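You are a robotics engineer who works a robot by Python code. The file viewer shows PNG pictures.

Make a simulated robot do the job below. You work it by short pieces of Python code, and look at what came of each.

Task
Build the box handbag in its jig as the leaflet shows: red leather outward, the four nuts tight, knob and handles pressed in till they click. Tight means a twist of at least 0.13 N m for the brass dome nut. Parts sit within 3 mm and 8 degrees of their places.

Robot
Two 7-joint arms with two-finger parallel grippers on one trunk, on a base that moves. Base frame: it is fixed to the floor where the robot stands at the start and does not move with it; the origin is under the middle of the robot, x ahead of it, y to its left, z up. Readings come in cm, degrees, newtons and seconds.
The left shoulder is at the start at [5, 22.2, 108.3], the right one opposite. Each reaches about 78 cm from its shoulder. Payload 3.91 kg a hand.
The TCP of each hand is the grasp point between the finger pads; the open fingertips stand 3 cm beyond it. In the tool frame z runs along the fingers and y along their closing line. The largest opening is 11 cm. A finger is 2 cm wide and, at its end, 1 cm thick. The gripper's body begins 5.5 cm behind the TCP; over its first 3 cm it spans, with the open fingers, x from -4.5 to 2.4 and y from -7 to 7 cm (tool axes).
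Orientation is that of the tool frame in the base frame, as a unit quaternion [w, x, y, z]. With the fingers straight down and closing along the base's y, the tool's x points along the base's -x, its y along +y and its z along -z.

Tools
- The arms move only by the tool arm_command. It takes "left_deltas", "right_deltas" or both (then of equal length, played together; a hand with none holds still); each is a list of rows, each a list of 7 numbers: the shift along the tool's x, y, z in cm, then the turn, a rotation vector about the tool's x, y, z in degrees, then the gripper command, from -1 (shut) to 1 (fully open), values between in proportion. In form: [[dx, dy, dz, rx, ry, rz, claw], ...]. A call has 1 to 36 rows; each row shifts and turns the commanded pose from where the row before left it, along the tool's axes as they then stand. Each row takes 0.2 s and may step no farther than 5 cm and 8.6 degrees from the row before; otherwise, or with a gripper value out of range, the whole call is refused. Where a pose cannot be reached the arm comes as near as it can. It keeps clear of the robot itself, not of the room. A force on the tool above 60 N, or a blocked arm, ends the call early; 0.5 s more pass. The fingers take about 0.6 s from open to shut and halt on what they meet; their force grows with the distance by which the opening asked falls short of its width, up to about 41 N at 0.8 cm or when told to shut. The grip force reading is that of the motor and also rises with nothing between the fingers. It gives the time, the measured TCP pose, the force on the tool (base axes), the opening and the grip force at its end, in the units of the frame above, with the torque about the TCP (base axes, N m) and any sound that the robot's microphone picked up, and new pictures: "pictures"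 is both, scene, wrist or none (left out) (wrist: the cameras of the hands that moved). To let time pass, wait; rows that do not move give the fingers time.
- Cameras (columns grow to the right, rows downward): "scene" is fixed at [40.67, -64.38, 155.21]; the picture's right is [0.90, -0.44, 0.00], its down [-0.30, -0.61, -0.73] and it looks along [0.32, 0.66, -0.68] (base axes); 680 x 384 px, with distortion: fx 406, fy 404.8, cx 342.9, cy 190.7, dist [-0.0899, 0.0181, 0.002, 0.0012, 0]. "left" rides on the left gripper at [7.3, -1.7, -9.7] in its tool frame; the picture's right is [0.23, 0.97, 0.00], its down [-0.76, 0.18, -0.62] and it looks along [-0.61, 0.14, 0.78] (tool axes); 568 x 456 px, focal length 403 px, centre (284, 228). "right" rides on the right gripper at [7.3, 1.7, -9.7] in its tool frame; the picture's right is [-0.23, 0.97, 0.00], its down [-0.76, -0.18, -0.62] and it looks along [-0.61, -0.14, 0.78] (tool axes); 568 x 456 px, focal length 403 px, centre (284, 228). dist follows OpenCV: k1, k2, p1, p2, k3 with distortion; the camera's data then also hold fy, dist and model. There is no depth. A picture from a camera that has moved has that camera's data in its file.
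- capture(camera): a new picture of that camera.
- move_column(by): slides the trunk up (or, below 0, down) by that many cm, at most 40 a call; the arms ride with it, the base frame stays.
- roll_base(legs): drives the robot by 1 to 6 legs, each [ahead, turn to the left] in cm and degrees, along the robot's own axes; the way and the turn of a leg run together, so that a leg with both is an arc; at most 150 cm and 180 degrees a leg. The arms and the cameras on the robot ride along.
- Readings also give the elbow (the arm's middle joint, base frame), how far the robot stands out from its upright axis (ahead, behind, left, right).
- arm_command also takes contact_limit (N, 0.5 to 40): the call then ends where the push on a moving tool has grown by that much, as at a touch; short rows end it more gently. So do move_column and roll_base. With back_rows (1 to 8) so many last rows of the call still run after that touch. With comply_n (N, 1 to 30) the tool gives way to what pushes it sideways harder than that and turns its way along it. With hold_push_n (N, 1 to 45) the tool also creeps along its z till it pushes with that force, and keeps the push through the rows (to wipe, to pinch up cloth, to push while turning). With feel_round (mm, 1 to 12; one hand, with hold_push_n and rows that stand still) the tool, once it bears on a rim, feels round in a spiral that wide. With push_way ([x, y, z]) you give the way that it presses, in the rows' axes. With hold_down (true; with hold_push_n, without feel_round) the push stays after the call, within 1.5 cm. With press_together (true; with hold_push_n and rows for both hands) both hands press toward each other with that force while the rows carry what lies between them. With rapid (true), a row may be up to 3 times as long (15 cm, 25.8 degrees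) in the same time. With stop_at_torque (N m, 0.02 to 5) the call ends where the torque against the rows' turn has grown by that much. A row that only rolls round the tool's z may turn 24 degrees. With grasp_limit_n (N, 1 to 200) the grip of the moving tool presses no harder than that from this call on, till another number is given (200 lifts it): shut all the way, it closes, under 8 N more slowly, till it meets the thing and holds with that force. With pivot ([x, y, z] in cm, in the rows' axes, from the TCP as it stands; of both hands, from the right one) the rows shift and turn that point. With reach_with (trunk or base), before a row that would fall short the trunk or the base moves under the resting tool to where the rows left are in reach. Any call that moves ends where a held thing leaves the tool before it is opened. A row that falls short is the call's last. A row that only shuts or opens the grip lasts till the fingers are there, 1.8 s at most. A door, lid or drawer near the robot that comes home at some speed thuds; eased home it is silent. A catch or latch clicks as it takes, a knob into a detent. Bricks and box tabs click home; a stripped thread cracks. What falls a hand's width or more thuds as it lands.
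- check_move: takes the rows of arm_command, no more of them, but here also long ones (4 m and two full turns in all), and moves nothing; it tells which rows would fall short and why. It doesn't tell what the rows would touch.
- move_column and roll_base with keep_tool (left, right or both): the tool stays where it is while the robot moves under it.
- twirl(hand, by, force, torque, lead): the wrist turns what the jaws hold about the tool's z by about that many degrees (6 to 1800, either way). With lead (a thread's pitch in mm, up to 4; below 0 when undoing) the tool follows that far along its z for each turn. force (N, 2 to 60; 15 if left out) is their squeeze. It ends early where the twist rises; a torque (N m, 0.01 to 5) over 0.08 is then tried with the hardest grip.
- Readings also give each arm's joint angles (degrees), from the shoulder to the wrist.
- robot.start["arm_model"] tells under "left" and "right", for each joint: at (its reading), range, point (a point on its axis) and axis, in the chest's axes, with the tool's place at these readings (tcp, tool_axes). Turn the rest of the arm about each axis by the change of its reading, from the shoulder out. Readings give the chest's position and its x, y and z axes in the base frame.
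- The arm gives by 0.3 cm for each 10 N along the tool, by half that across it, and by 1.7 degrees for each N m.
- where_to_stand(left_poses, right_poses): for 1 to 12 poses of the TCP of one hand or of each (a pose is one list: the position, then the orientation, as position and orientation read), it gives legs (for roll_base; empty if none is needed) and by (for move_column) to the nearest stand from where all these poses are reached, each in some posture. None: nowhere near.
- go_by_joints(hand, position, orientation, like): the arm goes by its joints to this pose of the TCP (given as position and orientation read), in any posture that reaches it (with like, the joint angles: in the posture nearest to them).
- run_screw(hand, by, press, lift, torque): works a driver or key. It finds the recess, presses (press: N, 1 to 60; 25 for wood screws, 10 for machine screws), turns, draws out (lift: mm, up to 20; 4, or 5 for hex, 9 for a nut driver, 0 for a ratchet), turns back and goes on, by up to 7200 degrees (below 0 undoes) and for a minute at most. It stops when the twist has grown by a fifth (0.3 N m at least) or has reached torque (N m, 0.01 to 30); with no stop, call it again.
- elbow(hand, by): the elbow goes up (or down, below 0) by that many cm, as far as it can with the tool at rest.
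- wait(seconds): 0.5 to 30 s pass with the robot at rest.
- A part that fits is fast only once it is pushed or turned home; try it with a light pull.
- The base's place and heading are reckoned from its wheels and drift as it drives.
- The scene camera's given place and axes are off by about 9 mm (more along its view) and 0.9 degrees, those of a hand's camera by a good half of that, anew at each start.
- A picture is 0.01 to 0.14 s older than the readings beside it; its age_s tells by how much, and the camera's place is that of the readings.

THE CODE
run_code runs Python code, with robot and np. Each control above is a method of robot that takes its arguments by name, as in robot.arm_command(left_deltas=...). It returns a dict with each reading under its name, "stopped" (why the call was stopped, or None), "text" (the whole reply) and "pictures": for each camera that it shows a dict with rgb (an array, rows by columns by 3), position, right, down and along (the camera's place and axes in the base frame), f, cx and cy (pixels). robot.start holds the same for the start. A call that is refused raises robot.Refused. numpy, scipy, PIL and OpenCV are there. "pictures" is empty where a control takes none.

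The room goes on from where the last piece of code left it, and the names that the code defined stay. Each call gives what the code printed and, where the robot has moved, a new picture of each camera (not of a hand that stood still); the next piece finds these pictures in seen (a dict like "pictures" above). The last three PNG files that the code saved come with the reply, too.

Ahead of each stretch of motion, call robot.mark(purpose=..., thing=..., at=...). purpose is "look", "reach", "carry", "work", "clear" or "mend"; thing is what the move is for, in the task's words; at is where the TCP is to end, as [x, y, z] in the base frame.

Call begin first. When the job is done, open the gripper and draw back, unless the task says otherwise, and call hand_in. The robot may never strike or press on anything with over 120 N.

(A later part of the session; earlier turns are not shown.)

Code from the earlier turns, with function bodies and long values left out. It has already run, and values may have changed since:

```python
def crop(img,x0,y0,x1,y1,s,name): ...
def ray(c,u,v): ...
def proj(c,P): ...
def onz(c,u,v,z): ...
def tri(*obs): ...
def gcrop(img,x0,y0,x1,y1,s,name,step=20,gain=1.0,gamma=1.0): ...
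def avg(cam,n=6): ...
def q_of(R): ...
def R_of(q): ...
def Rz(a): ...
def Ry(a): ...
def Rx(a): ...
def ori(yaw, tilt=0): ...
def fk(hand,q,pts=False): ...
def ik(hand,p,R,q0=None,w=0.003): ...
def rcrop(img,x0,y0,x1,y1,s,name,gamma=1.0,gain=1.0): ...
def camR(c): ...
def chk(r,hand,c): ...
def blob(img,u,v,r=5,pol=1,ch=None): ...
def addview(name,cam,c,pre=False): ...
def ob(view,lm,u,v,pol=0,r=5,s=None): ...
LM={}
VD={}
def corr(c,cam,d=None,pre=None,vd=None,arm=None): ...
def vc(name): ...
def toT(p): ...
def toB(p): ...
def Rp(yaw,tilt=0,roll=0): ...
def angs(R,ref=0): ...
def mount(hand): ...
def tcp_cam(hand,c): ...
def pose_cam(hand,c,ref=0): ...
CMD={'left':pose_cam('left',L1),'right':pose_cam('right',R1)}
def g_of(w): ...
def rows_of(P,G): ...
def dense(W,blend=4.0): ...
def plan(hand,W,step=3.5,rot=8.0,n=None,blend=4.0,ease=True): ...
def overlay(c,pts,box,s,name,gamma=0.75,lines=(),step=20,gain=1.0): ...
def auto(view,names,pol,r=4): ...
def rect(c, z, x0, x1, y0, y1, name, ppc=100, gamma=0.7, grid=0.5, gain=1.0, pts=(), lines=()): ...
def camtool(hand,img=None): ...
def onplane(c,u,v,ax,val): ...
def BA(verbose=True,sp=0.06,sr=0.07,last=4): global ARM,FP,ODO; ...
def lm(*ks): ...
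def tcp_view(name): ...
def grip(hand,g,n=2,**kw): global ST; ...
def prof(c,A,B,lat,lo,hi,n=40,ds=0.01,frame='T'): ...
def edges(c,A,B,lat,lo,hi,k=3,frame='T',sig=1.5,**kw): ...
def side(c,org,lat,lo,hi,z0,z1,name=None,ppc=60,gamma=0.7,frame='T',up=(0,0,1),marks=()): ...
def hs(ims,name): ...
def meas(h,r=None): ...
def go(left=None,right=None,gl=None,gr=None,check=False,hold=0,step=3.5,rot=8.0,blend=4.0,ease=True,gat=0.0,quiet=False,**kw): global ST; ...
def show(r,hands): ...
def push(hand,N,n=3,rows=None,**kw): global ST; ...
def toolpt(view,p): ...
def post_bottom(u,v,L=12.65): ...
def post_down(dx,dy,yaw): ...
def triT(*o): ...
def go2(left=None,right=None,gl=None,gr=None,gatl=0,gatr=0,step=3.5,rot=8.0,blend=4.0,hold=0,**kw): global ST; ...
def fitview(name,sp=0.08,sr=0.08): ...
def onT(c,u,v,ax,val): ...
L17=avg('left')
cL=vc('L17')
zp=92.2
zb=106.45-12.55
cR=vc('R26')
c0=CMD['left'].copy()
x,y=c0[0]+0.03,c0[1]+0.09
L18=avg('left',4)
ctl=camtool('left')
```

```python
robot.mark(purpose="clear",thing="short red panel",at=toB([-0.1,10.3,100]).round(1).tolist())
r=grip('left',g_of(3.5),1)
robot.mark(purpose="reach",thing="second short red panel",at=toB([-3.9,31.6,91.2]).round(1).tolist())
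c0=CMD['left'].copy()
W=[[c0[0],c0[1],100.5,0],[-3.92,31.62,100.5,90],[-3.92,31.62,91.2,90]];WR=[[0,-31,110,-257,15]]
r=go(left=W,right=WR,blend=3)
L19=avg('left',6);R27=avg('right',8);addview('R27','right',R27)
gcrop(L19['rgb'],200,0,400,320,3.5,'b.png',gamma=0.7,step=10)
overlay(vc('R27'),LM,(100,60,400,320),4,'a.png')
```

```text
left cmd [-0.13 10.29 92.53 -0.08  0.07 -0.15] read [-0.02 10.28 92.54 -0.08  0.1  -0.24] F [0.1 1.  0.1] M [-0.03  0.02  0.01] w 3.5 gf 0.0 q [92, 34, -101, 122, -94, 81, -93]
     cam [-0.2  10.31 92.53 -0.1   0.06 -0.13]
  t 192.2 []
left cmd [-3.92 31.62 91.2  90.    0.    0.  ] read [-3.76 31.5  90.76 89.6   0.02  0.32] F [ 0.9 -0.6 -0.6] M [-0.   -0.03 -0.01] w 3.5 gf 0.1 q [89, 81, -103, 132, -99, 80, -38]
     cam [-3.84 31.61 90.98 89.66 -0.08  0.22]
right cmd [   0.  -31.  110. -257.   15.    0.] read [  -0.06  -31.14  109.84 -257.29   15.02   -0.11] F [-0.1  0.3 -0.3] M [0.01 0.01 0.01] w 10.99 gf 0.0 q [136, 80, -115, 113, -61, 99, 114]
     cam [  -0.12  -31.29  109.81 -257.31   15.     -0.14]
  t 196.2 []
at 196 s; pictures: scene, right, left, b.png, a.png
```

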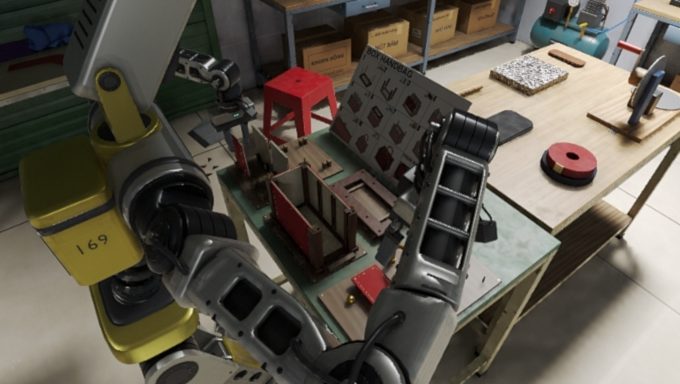

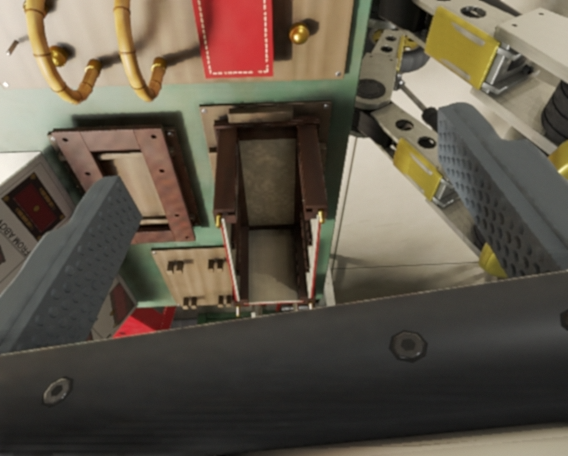

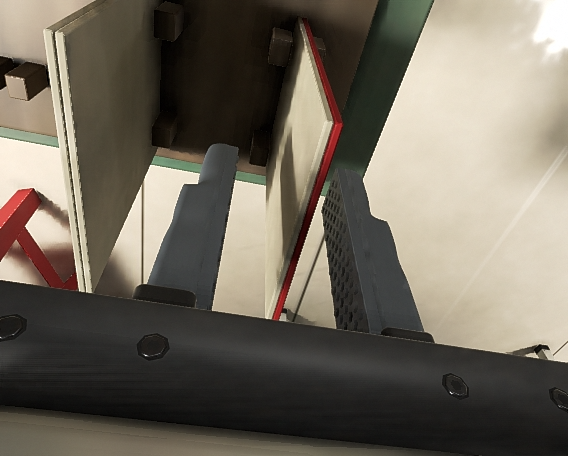

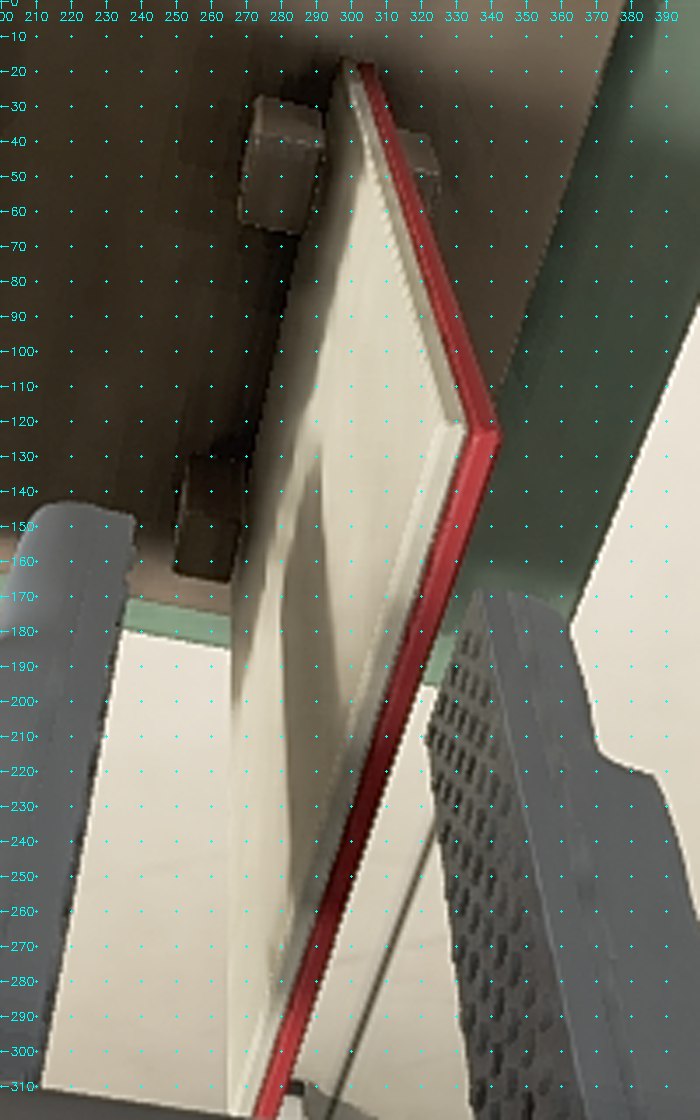

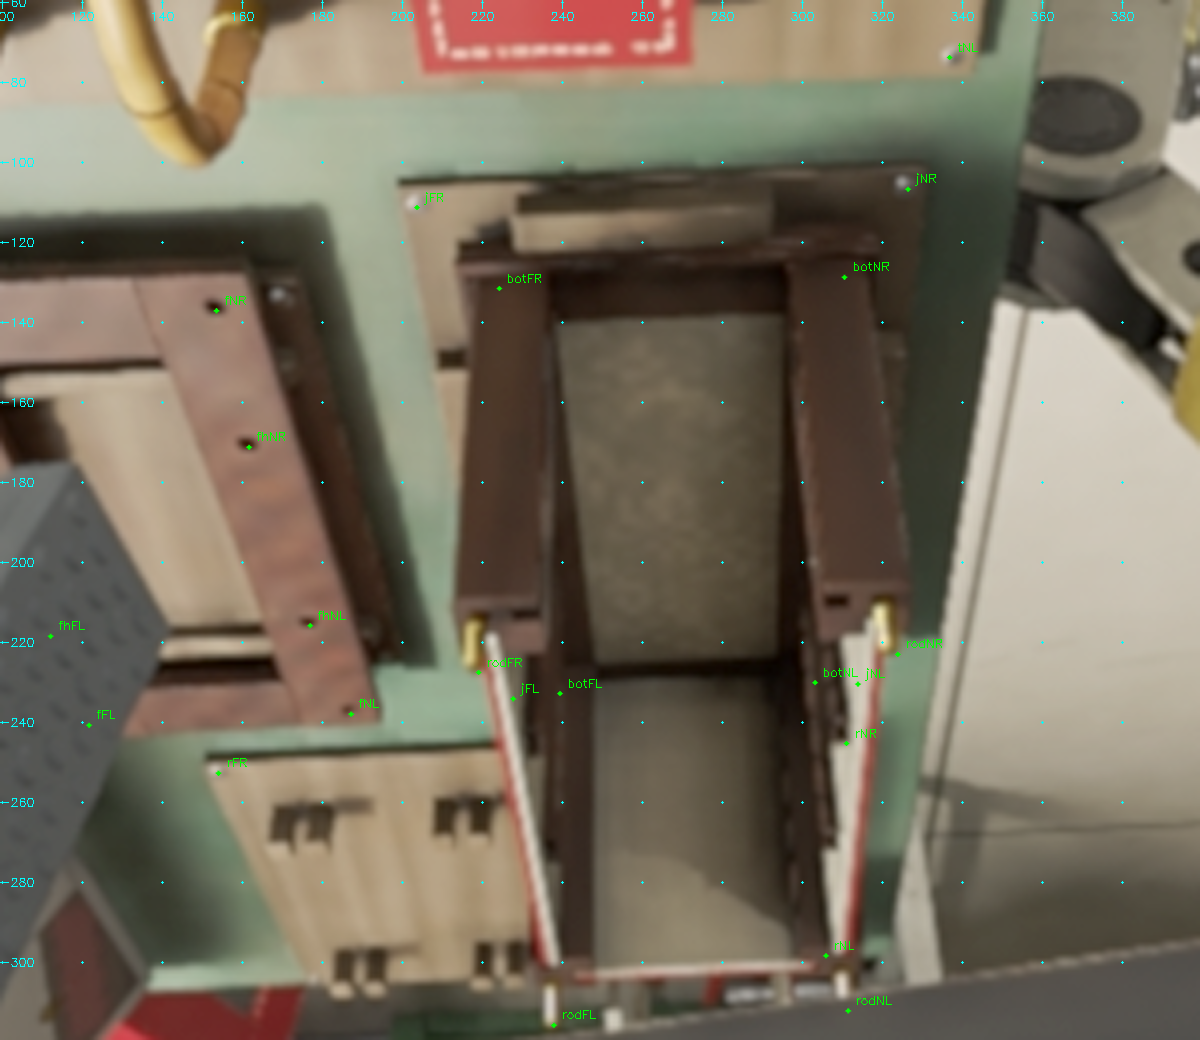

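```python
auto('R27',['fNR','fhNR','fhNL','fNL'],-1,5);auto('R27',['jFR','jNR','tNL'],1,5);fitview('R27')
r=grip('left',-1,3)
robot.mark(purpose="carry",thing="second short red panel to the right end",at=toB([0.2,-9.8,92.2]).round(1).tolist())
c0=CMD['left'].copy()
W=[[c0[0],c0[1],108.5,90],[0.22,-9.8,108.5,180],[0.22,-9.8,106.0,180]]
t=robot.check_move(left_deltas=rows_of(plan('left',W,blend=[3,1]),[-1]*99))['text'];print(t)
if 'every row' in t:
    r=go(left=W,blend=[3,1])
    L20=avg('left');R28=avg('right');addview('R28','right',R28);VD['R28']=VD['R27']
    auto('R28',['fNR','fhNR','fhNL','fNL'],-1,5);auto('R28',['jFR','jNR','tNL'],1,5);fitview('R28')
    overlay(vc('R28'),LM,(200,170,340,320),7,'a.png',step=10)
    overlay(corr(L20,'left'),LM,(100,0,480,320),3.2,'b.png',step=10)
```

```text
R27 vd [-0.058  0.004  0.1    0.062  0.063  0.003] rms 0.30 []
left cmd [-3.92 31.62 91.2  90.    0.    0.  ] read [-3.78 31.51 90.76 90.09  0.11  0.4 ] F [-1.3  0.5 -1. ] M [ 0.04  0.04 -0.04] w 0.4 gf 41.5 q [89, 81, -103, 132, -99, 80, -38]
     cam [-3.81 31.61 90.73 90.14 -0.14  0.38]
  t 197.1 []
every row is in reach
left cmd [  0.22  -9.8  106.   180.     0.     0.  ] read [  0.34  -9.91 105.42 180.04   0.33  -0.25] F [ 0.6  1.1 -0.9] M [0. 0. 0.] w 0.4 gf 40.9 q [116, -6, -100, 87, -62, 80, 88]
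     cam [  0.18  -9.64 105.58 180.05   0.37  -0.05]
  t 201.4 []
R28 vd [ 0.008 -0.007  0.032  0.039  0.007 -0.04 ] rms 0.35 []
at 201 s; pictures: scene, left, a.png, b.png
```

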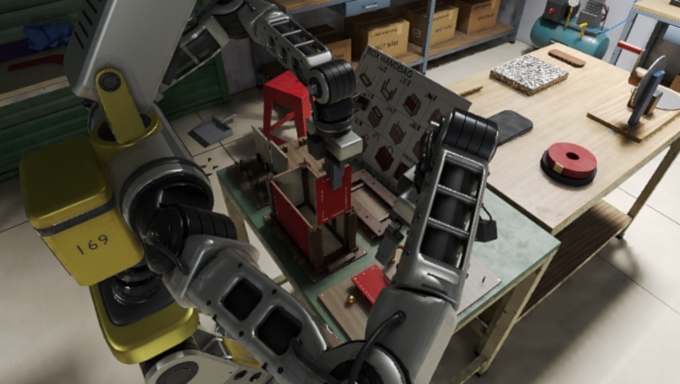

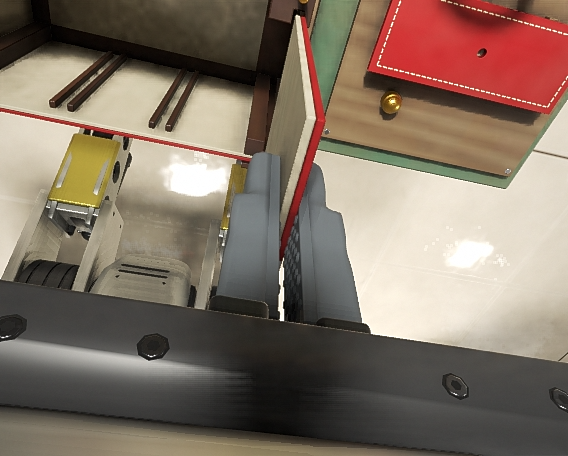

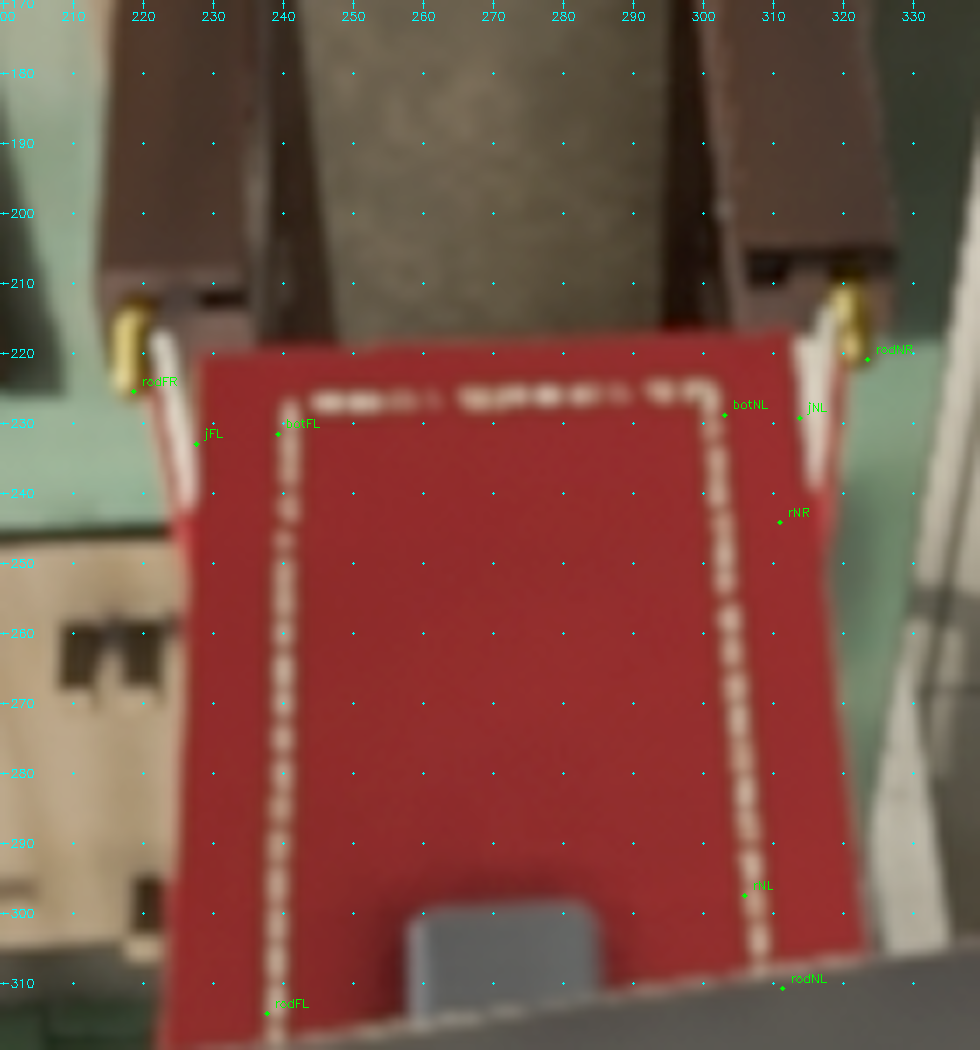

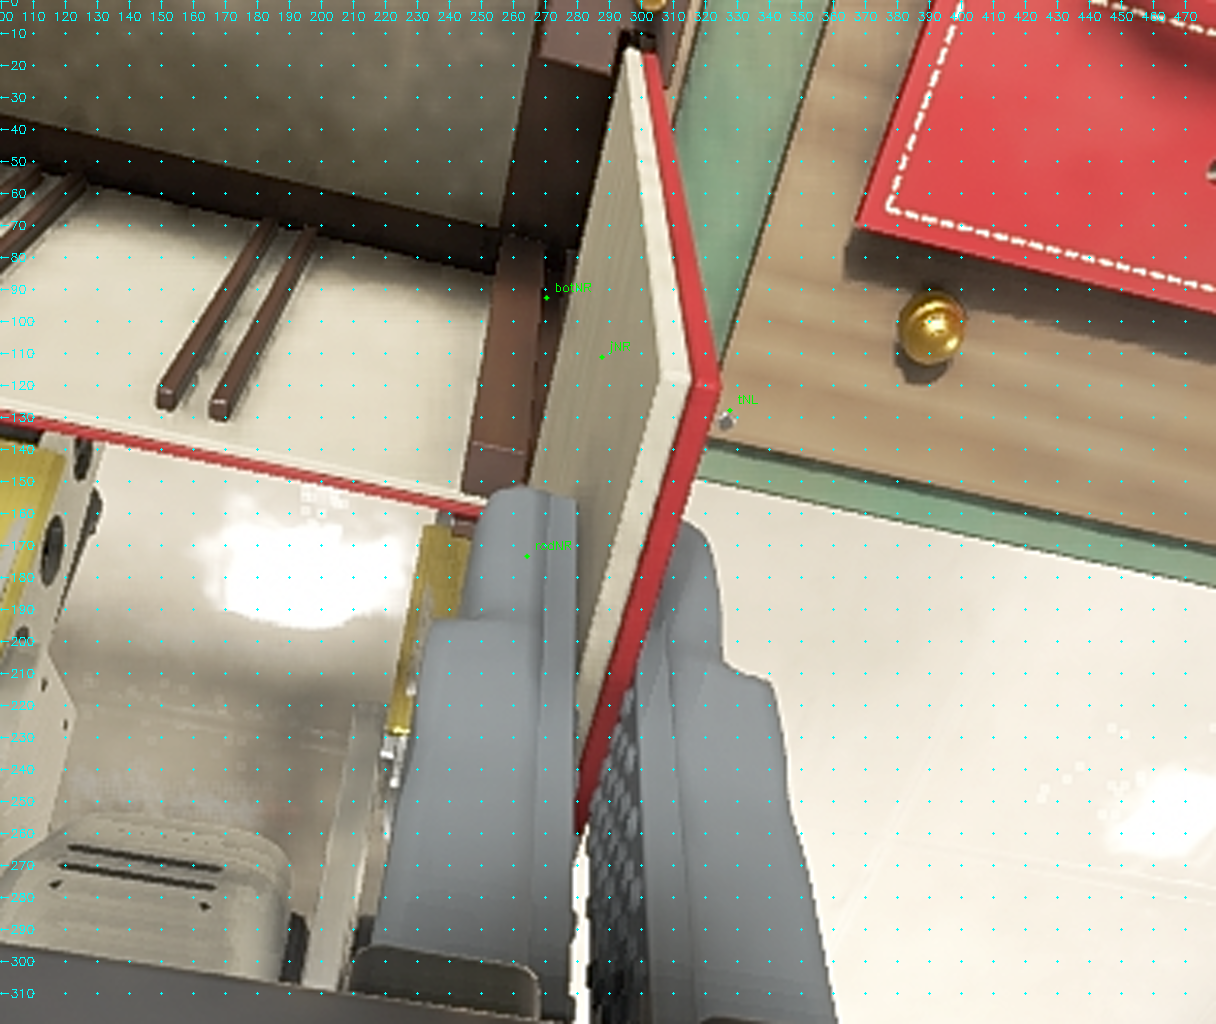

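```python
addview('L20','left',L20);ob('L20','tNL',326.3,130.8,s=0.6);ob('L20','lid',481.3,53,s=0.7);ob('L20','tNR',508,171.5,s=0.8);fitview('L20');cL=vc('L20');print(tcp_view('L20'))
zp=92.2;zb=105.55-12.35
print('FR top y',edges(cL,[3.7,-9,zp],[4.0,-9,zp],[0,1,0],-1.2,1.2,k=4),'x',edges(cL,[3.5,-8.6,zp],[3.5,-9.1,zp],[1,0,0],-.5,.5,k=1))
print('NR top y',edges(cL,[-3.7,-9,zp],[-4.2,-9,zp],[0,1,0],-1.0,1.2,k=3),'x',edges(cL,[-3.5,-8.6,zp],[-3.5,-9.1,zp],[1,0,0],-.5,.5,k=1))
print('panel lower edge y',[edges(cL,[x,-9.5,zb],[x+1,-9.5,zb],[0,1,0],-.5,.5,k=1) for x in (-3.8,-2,0,2.5)])
print('corner',toT(onz(cL,300,15.3,zb)),toT(onz(cL,316,119.5,105.55+0.15)))
cR=vc('R28')
print('R ends',edges(cR,[4.1,-10,97],[4.1,-10,100],[1,0,0],-.6,.6,k=1),edges(cR,[-4.1,-10,97],[-4.1,-10,100],[1,0,0],-.6,.6,k=1),edges(cR,[-4.1,-10,93.4],[-4.1,-10,95],[1,0,0],-.6,.6,k=1),edges(cR,[4.1,-10,93.4],[4.1,-10,95],[1,0,0],-.6,.6,k=2))
print('R posts',edges(cR,[5,-10.45,90],[5,-10.45,92],[1,0,0],-2,1,k=3),edges(cR,[-5,-10.45,90],[-5,-10.45,92],[1,0,0],-1,2,k=3))
print('R bottom z',edges(cR,[-2,-10,93],[2,-10,93],[0,0,1],-1,1,k=1))
rect(cL,zp,-6,6,-12,-7,'a.png',ppc=90,gamma=0.5)
```

```text
L20 vd [ 0.15  -0.022 -0.076  0.023 -0.12   0.019] rms 0.85 [('tNR', [-0.9, -1.6])]
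[  0.307  -9.749 105.486 180.065   0.247  -0.059]
FR top y [(-0.82, 16.6), (-0.59, -35.6), (-0.42, 17.7), (0.93, 16.9)] x [(0.02, 14.4)]
NR top y [(-0.55, -19.9), (-0.43, 6.6), (0.78, 30.9)] x [(0.09, -7.7)]
panel lower edge y [[(0.01, -18.6)], [(0.01, -22.5)], [(0.01, -28.1)], [(0.0, -33.7)]]
corner [ 4.142 -9.753 93.2  ] [  4.145  -9.785 105.7  ]
R ends [(-0.04, 6.2)] [(0.02, -3.3)] [(0.0, -9.4)] [(-0.04, 6.0), (0.35, -3.8)]
R posts [(-1.91, 3.7), (-1.6, -2.0), (0.46, 6.7)] [(-0.69, 1.0), (1.57, 1.3), (1.8, -4.1)]
R bottom z [(0.26, 1.6)]
at 201 s; pictures: a.png
```

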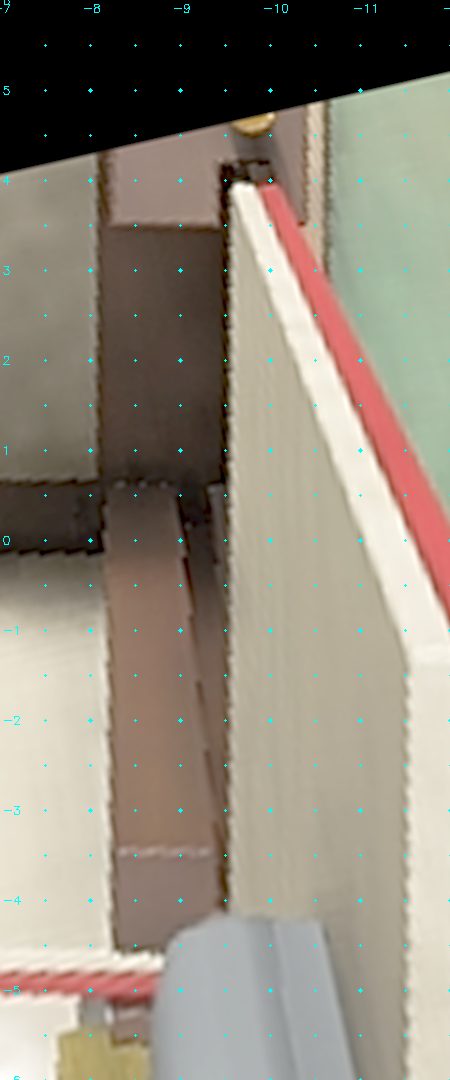

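```python
robot.mark(purpose="work",thing="second short red panel into the right grooves",at=toB([0.2,-9.75,92]).round(1).tolist())
c0=CMD['left'].copy();x,y=c0[0],c0[1]+0.04
r=go(left=[[x,y,105.5,180],[x,y,92.0,180]],step=1.0,blend=0.2,contact_limit=9,hold=2)
L21=avg('left',4);gcrop(L21['rgb'],200,0,400,250,4,'a.png',gamma=0.7,step=10)
```

```text
left cmd [  0.22  -9.76  92.   180.     0.     0.  ] read [  0.27  -9.87  91.83 180.05   0.22  -0.13] F [-0.8 -0.4  3.2] M [ 0.03 -0.08 -0.01] w 0.4 gf 40.6 q [104, -10, -112, 88, -74, 66, 92]
     cam [  0.22  -9.71  91.69 180.15   0.2   -0.2 ]
  t 207.6 []
at 208 s; pictures: scene, left, a.png
```

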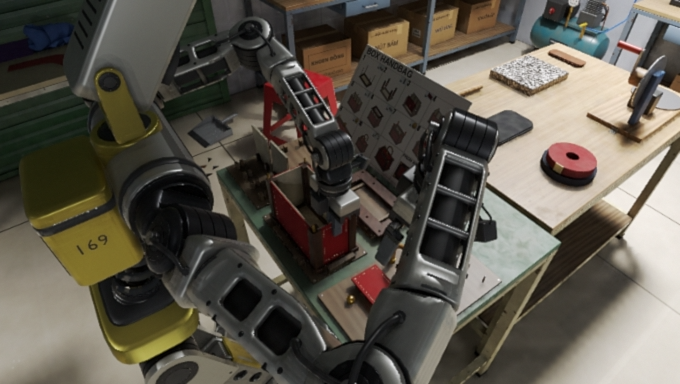

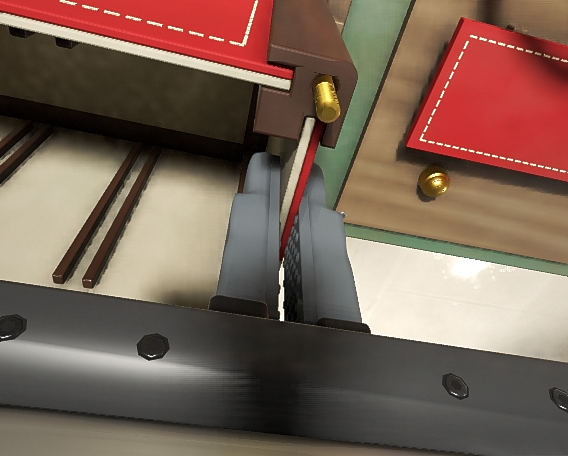

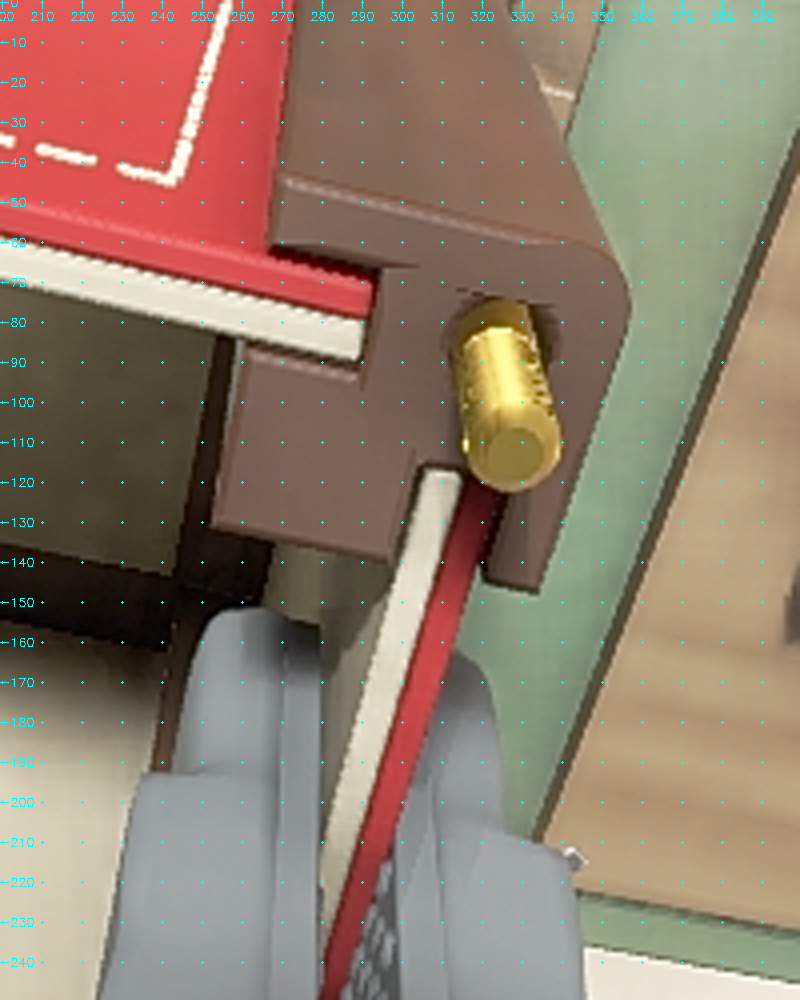

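```python
robot.mark(purpose="clear",thing="second short red panel",at=toB([0.2,-9.8,100]).round(1).tolist())
r=grip('left',g_of(3.5),1)
robot.mark(purpose="reach",thing="divider",at=toB([3.15,21.3,90.6]).round(1).tolist())
c0=CMD['left'].copy()
W=[[c0[0],c0[1],101,180],[3.15,21.3,101,90],[3.15,21.3,91.0,90]]
r=go(left=W,blend=3)
L22=avg('left',6);R29=avg('right',8);addview('R29','right',R29);VD['R29']=VD['R28']
auto('R29',['fNR','fhNR','fhNL','fNL'],-1,5);auto('R29',['jFR','jNR','tNL'],1,5);fitview('R29')
gcrop(L22['rgb'],200,0,400,330,3.5,'b.png',gamma=0.7,step=10)
gcrop(R29['rgb'],190,100,350,320,5,'a.png',gamma=0.6,step=10)
```

```text
left cmd [  0.22  -9.76  92.   180.     0.     0.  ] read [  0.28  -9.83  91.82 180.05   0.22  -0.13] F [-0.3 -1.  -0.3] M [ 0.03 -0.02 -0.01] w 3.5 gf 0.0 q [104, -10, -112, 89, -74, 66, 92]
     cam [  0.11  -9.79  91.82 180.1    0.2   -0.11]
  t 208.2 []
left cmd [ 3.15 21.3  91.   90.    0.    0.  ] read [ 3.33 21.33 90.68 89.6   0.27  0.39] F [-0.   0.4  0.1] M [0.   0.01 0.  ] w 3.5 gf 0.0 q [99, 51, -113, 119, -92, 74, -24]
     cam [ 3.18 21.28 90.77 89.78  0.21  0.41]
  t 212.2 []
R29 vd [ 0.005 -0.036  0.049  0.029 -0.006 -0.028] rms 0.15 []
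at 212 s; pictures: scene, left, b.png, a.png
```

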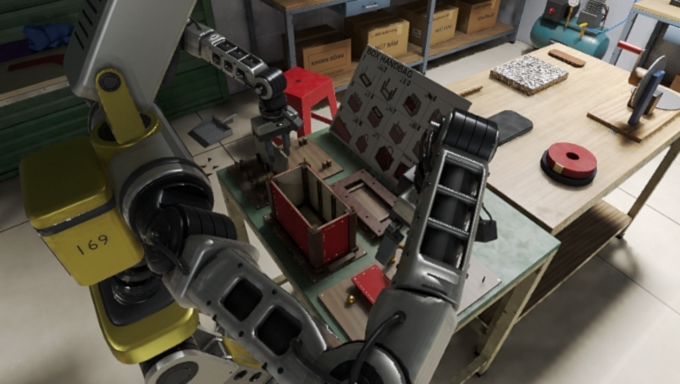

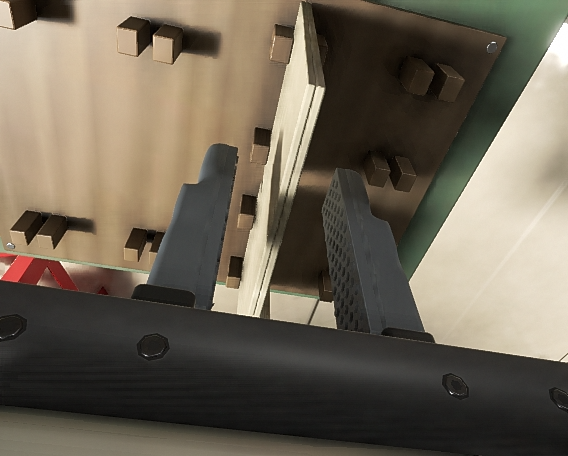

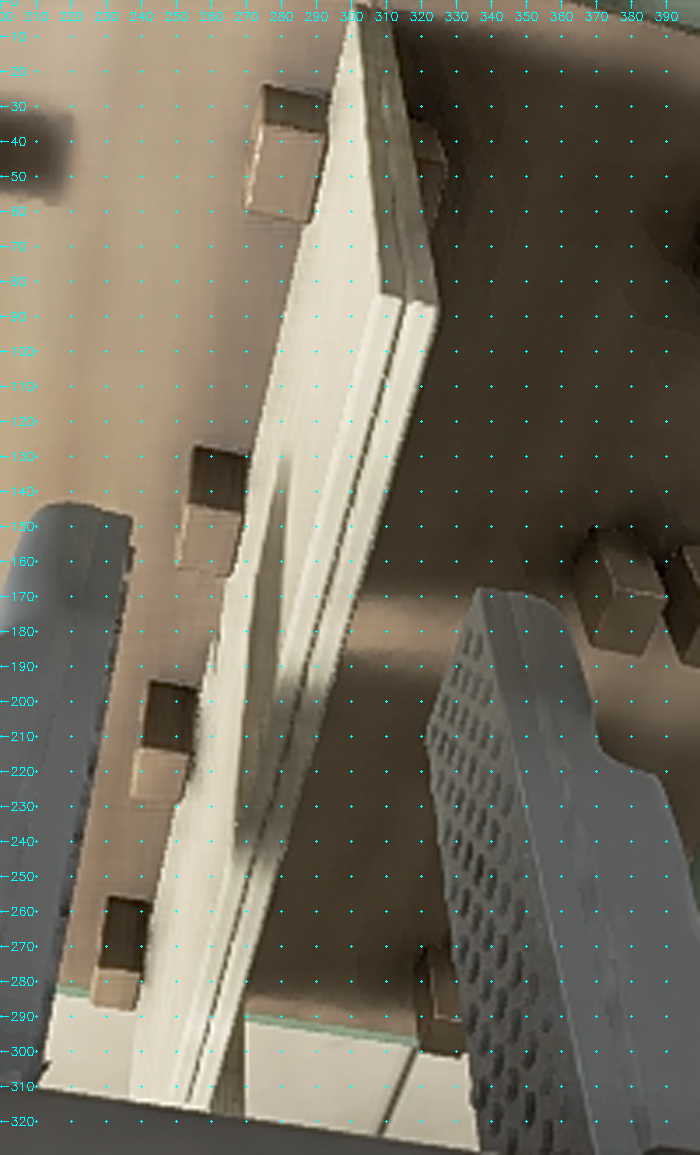

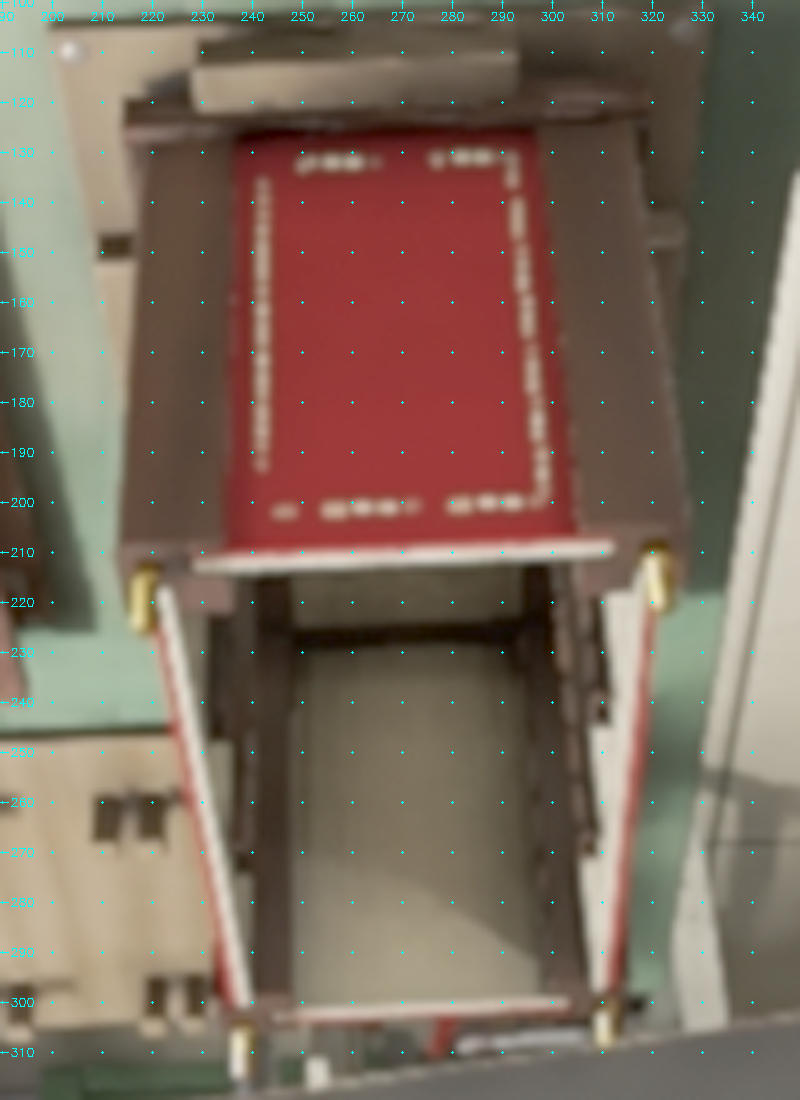

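```python
ctl=camtool('left');print([onplane(ctl,316,85.5,2,z) for z in (0.2,0.4)],onplane(ctl,305,0.5,2,12.1))
r=grip('left',-1,3)
robot.mark(purpose="carry",thing="divider to the right ribs",at=toB([0,-2.8,91.8]).round(1).tolist())
c0=CMD['left'].copy()
W=[[c0[0],c0[1],108.3,90],[-0.05,-2.8,108.3,0],[-0.05,-2.8,105.5,0]]
r=go(left=W,blend=[3,1])
L23=avg('left');R30=avg('right');addview('R30','right',R30);VD['R30']=VD['R29']
auto('R30',['fNR','fhNR','fhNL','fNL'],-1,5);auto('R30',['jFR','jNR','tNL'],1,5);fitview('R30')
overlay(vc('R30'),LM,(200,200,340,320),7,'a.png',step=10)
overlay(corr(L23,'left'),LM,(160,0,480,260),4,'b.png',step=10,gamma=0.6)
```

```text
[array([ 4.529, -0.125,  0.2  ]), array([ 4.466, -0.094,  0.4  ])] [ 4.593  0.086 12.1  ]
left cmd [ 3.15 21.3  91.   90.    0.    0.  ] read [ 3.25 21.36 90.74 89.77  0.01  0.16] F [ 0.1 -0.4  0.4] M [-0.01  0.04  0.07] w 0.43 gf 40.8 q [99, 51, -113, 120, -93, 73, -24]
     cam [ 3.16 21.26 90.81 89.88  0.01  0.12]
  t 213.2 []
left cmd [ -0.05  -2.8  105.5    0.     0.     0.  ] read [ -0.12  -2.77 105.24   0.05  -0.11   0.01] F [ 0.7 -0.3 -1.2] M [ 0.02 -0.01 -0.04] w 0.43 gf 40.2 q [108, 8, -91, 102, -72, 88, -88]
     cam [ -0.25  -2.83 105.06   0.09  -0.14  -0.02]
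  t 217.4 []
R30 vd [ 0.005 -0.035  0.045  0.031 -0.015 -0.014] rms 0.15 []
at 217 s; pictures: scene, left, a.png, b.png
```

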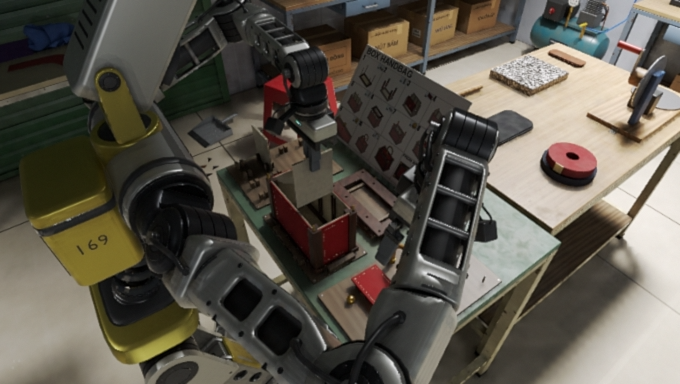

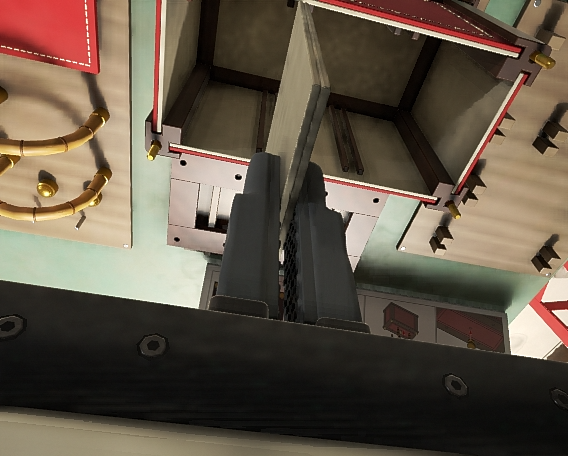

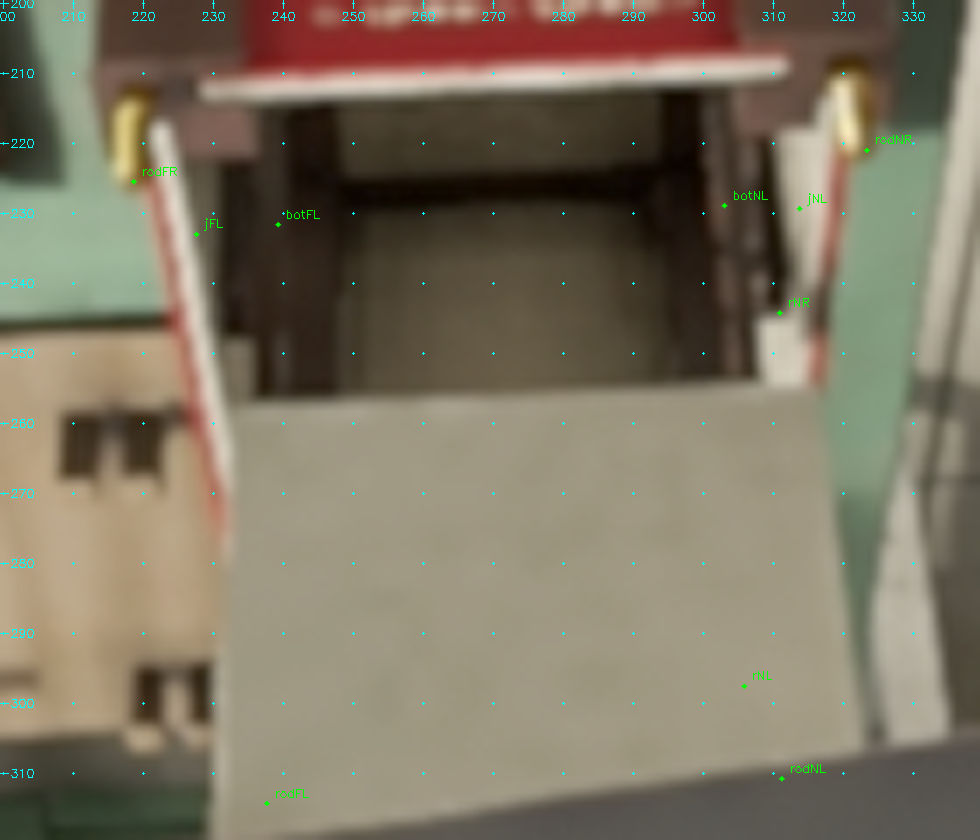

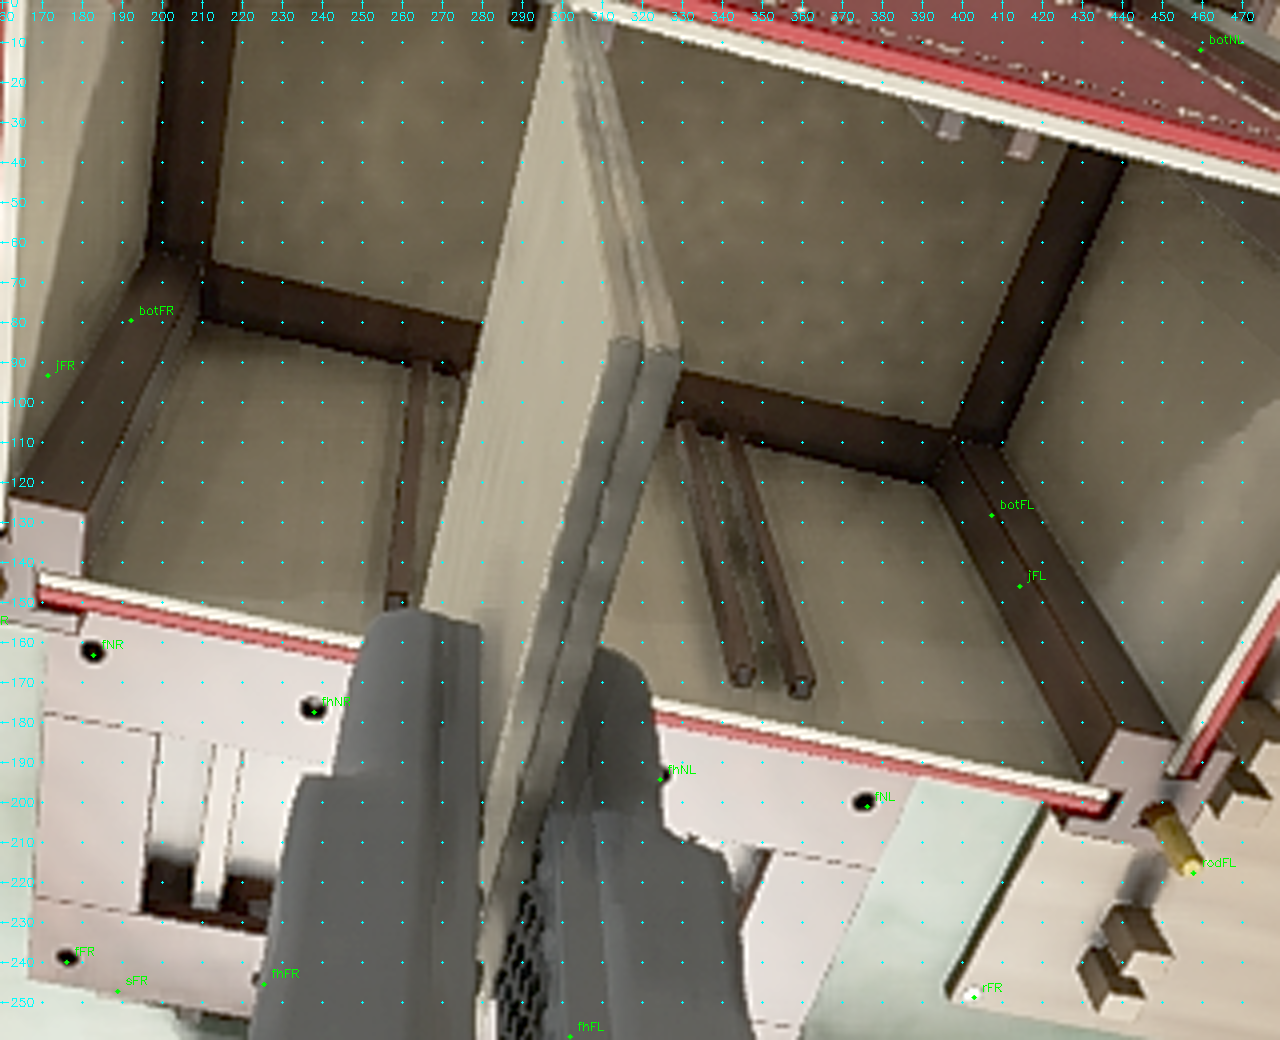

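```python
addview('L23','left',L23);auto('L23',['fNR','fhNR','fNL','fFR'],-1,6);auto('L23',['rFR','tFL'],1,5);fitview('L23');cL=vc('L23');print(tcp_view('L23'))
zb=105.1-12.1;zr=91.1
print('far ribs',[onT(cL,u,v,2,zr).round(2) for u,v in ((258.5,150),(345,168.3),(360,171))])
print('near ribs',[onT(cL,u,v,2,zr).round(2) for u,v in ((290,4),(310.5,9),(397,31),(414.5,35.5))])
print('linings',edges(cL,[5,-7,92.1],[5,-5,92.1],[1,0,0],-.6,.6,k=4),edges(cL,[-5,-1,92.1],[-5,1,92.1],[1,0,0],-.6,.6,k=4))
print('div lower edge y',[edges(cL,[x,-3,zb],[x+1,-3,zb],[0,1,0],-.5,.5,k=1) for x in (-3.8,-2,0,2.5)])
print('corner',toT(onz(cL,321,86.3,105.1-0.35)))
print('rods',[toT(onz(cL,u,v,93.66)).round(2) for u,v in ((457.7,217),)])
cR=vc('R30')
print('R ends',edges(cR,[4.6,-3.1,97],[4.6,-3.1,100],[1,0,0],-.6,.6,k=2),edges(cR,[-4.6,-3.1,95],[-4.6,-3.1,98],[1,0,0],-.6,.6,k=1))
print('R linings',edges(cR,[5,-6,92.1],[5,-3,92.1],[1,0,0],-.7,.7,k=3),edges(cR,[-5,-6,92.1],[-5,-3,92.1],[1,0,0],-.7,.7,k=3))
rect(cL,zr,-6,6,-6,6,'a.png',ppc=80,gamma=0.5)
```

```text
L23 vd [-0.015  0.029  0.113  0.028 -0.026 -0.023] rms 0.19 []
[ -0.297  -2.86  105.182   0.066  -0.109   0.005]
far ribs [array([ 4.45, -3.4 , 91.1 ]), array([ 4.5 ,  2.59, 91.1 ]), array([ 4.48,  3.66, 91.1 ])]
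near ribs [array([-4.3 , -3.35, 91.1 ]), array([-4.31, -2.23, 91.1 ]), array([-4.33,  2.68, 91.1 ]), array([-4.33,  3.71, 91.1 ])]
linings [(-0.32, 27.5), (-0.12, -36.8), (-0.02, 16.7), (0.19, 28.0)] [(-0.14, 20.2), (0.04, -17.2), (0.11, 39.3), (0.33, -58.0)]
div lower edge y [[(-0.09, 27.7)], [(-0.1, 24.4)], [(-0.1, 30.9)], [(-0.11, 25.6)]]
corner [ -4.759  -2.822 104.75 ]
rods [array([ 5.04, 10.3 , 93.66])]
R ends [(-0.14, -6.1), (0.18, 1.6)] [(-0.32, 4.2)]
R linings [(-0.38, 9.3), (-0.08, -7.6), (0.15, 2.1)] [(-0.19, -4.6), (0.05, 5.5), (0.58, -5.0)]
at 217 s; pictures: a.png
```

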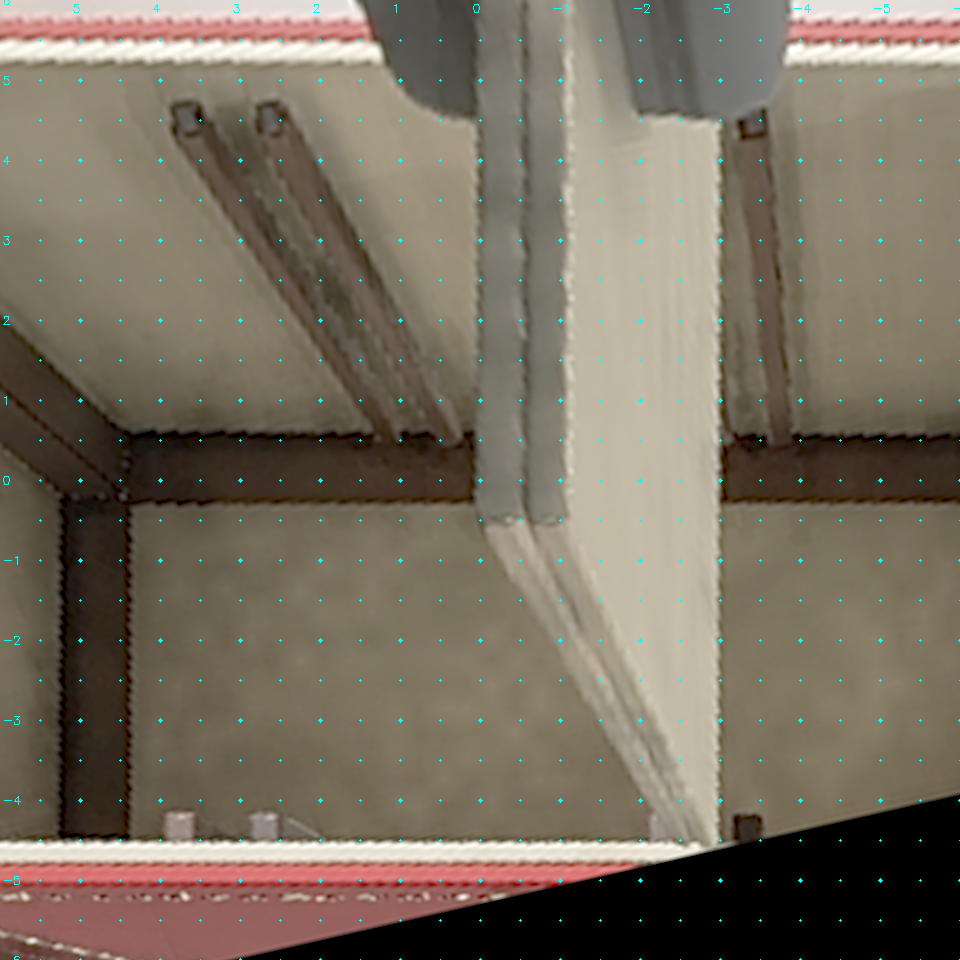

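```python
robot.mark(purpose="work",thing="divider between the right ribs",at=toB([0.1,-2.8,91.8]).round(1).tolist())
c0=CMD['left'].copy();x,y=c0[0]+0.19,c0[1]+0.01
r=go(left=[[x,y,105.2,-0.2],[x,y,91.9,-0.2]],step=1.0,blend=0.1,contact_limit=8,hold=2)
L24=avg('left',4);gcrop(L24['rgb'],200,0,400,250,4,'a.png',gamma=0.7,step=10)
```

```text
left cmd [ 0.14 -2.79 91.9  -0.2   0.    0.  ] read [ 0.2  -2.96 91.83 -0.42  0.02  0.23] F [-0.5 -0.   1.1] M [-0.01  0.01  0.  ] w 0.43 gf 40.8 q [94, 6, -104, 103, -88, 76, -85]
     cam [ 0.16 -2.89 91.65 -0.27 -0.03  0.11]
  t 223.9 ["stopped in row 18 (left hand): the force on the tool changed by as much as was asked; the commanded pose now lies on the row's line, as far along as the tool got"]
at 224 s; pictures: scene, left, a.png
```

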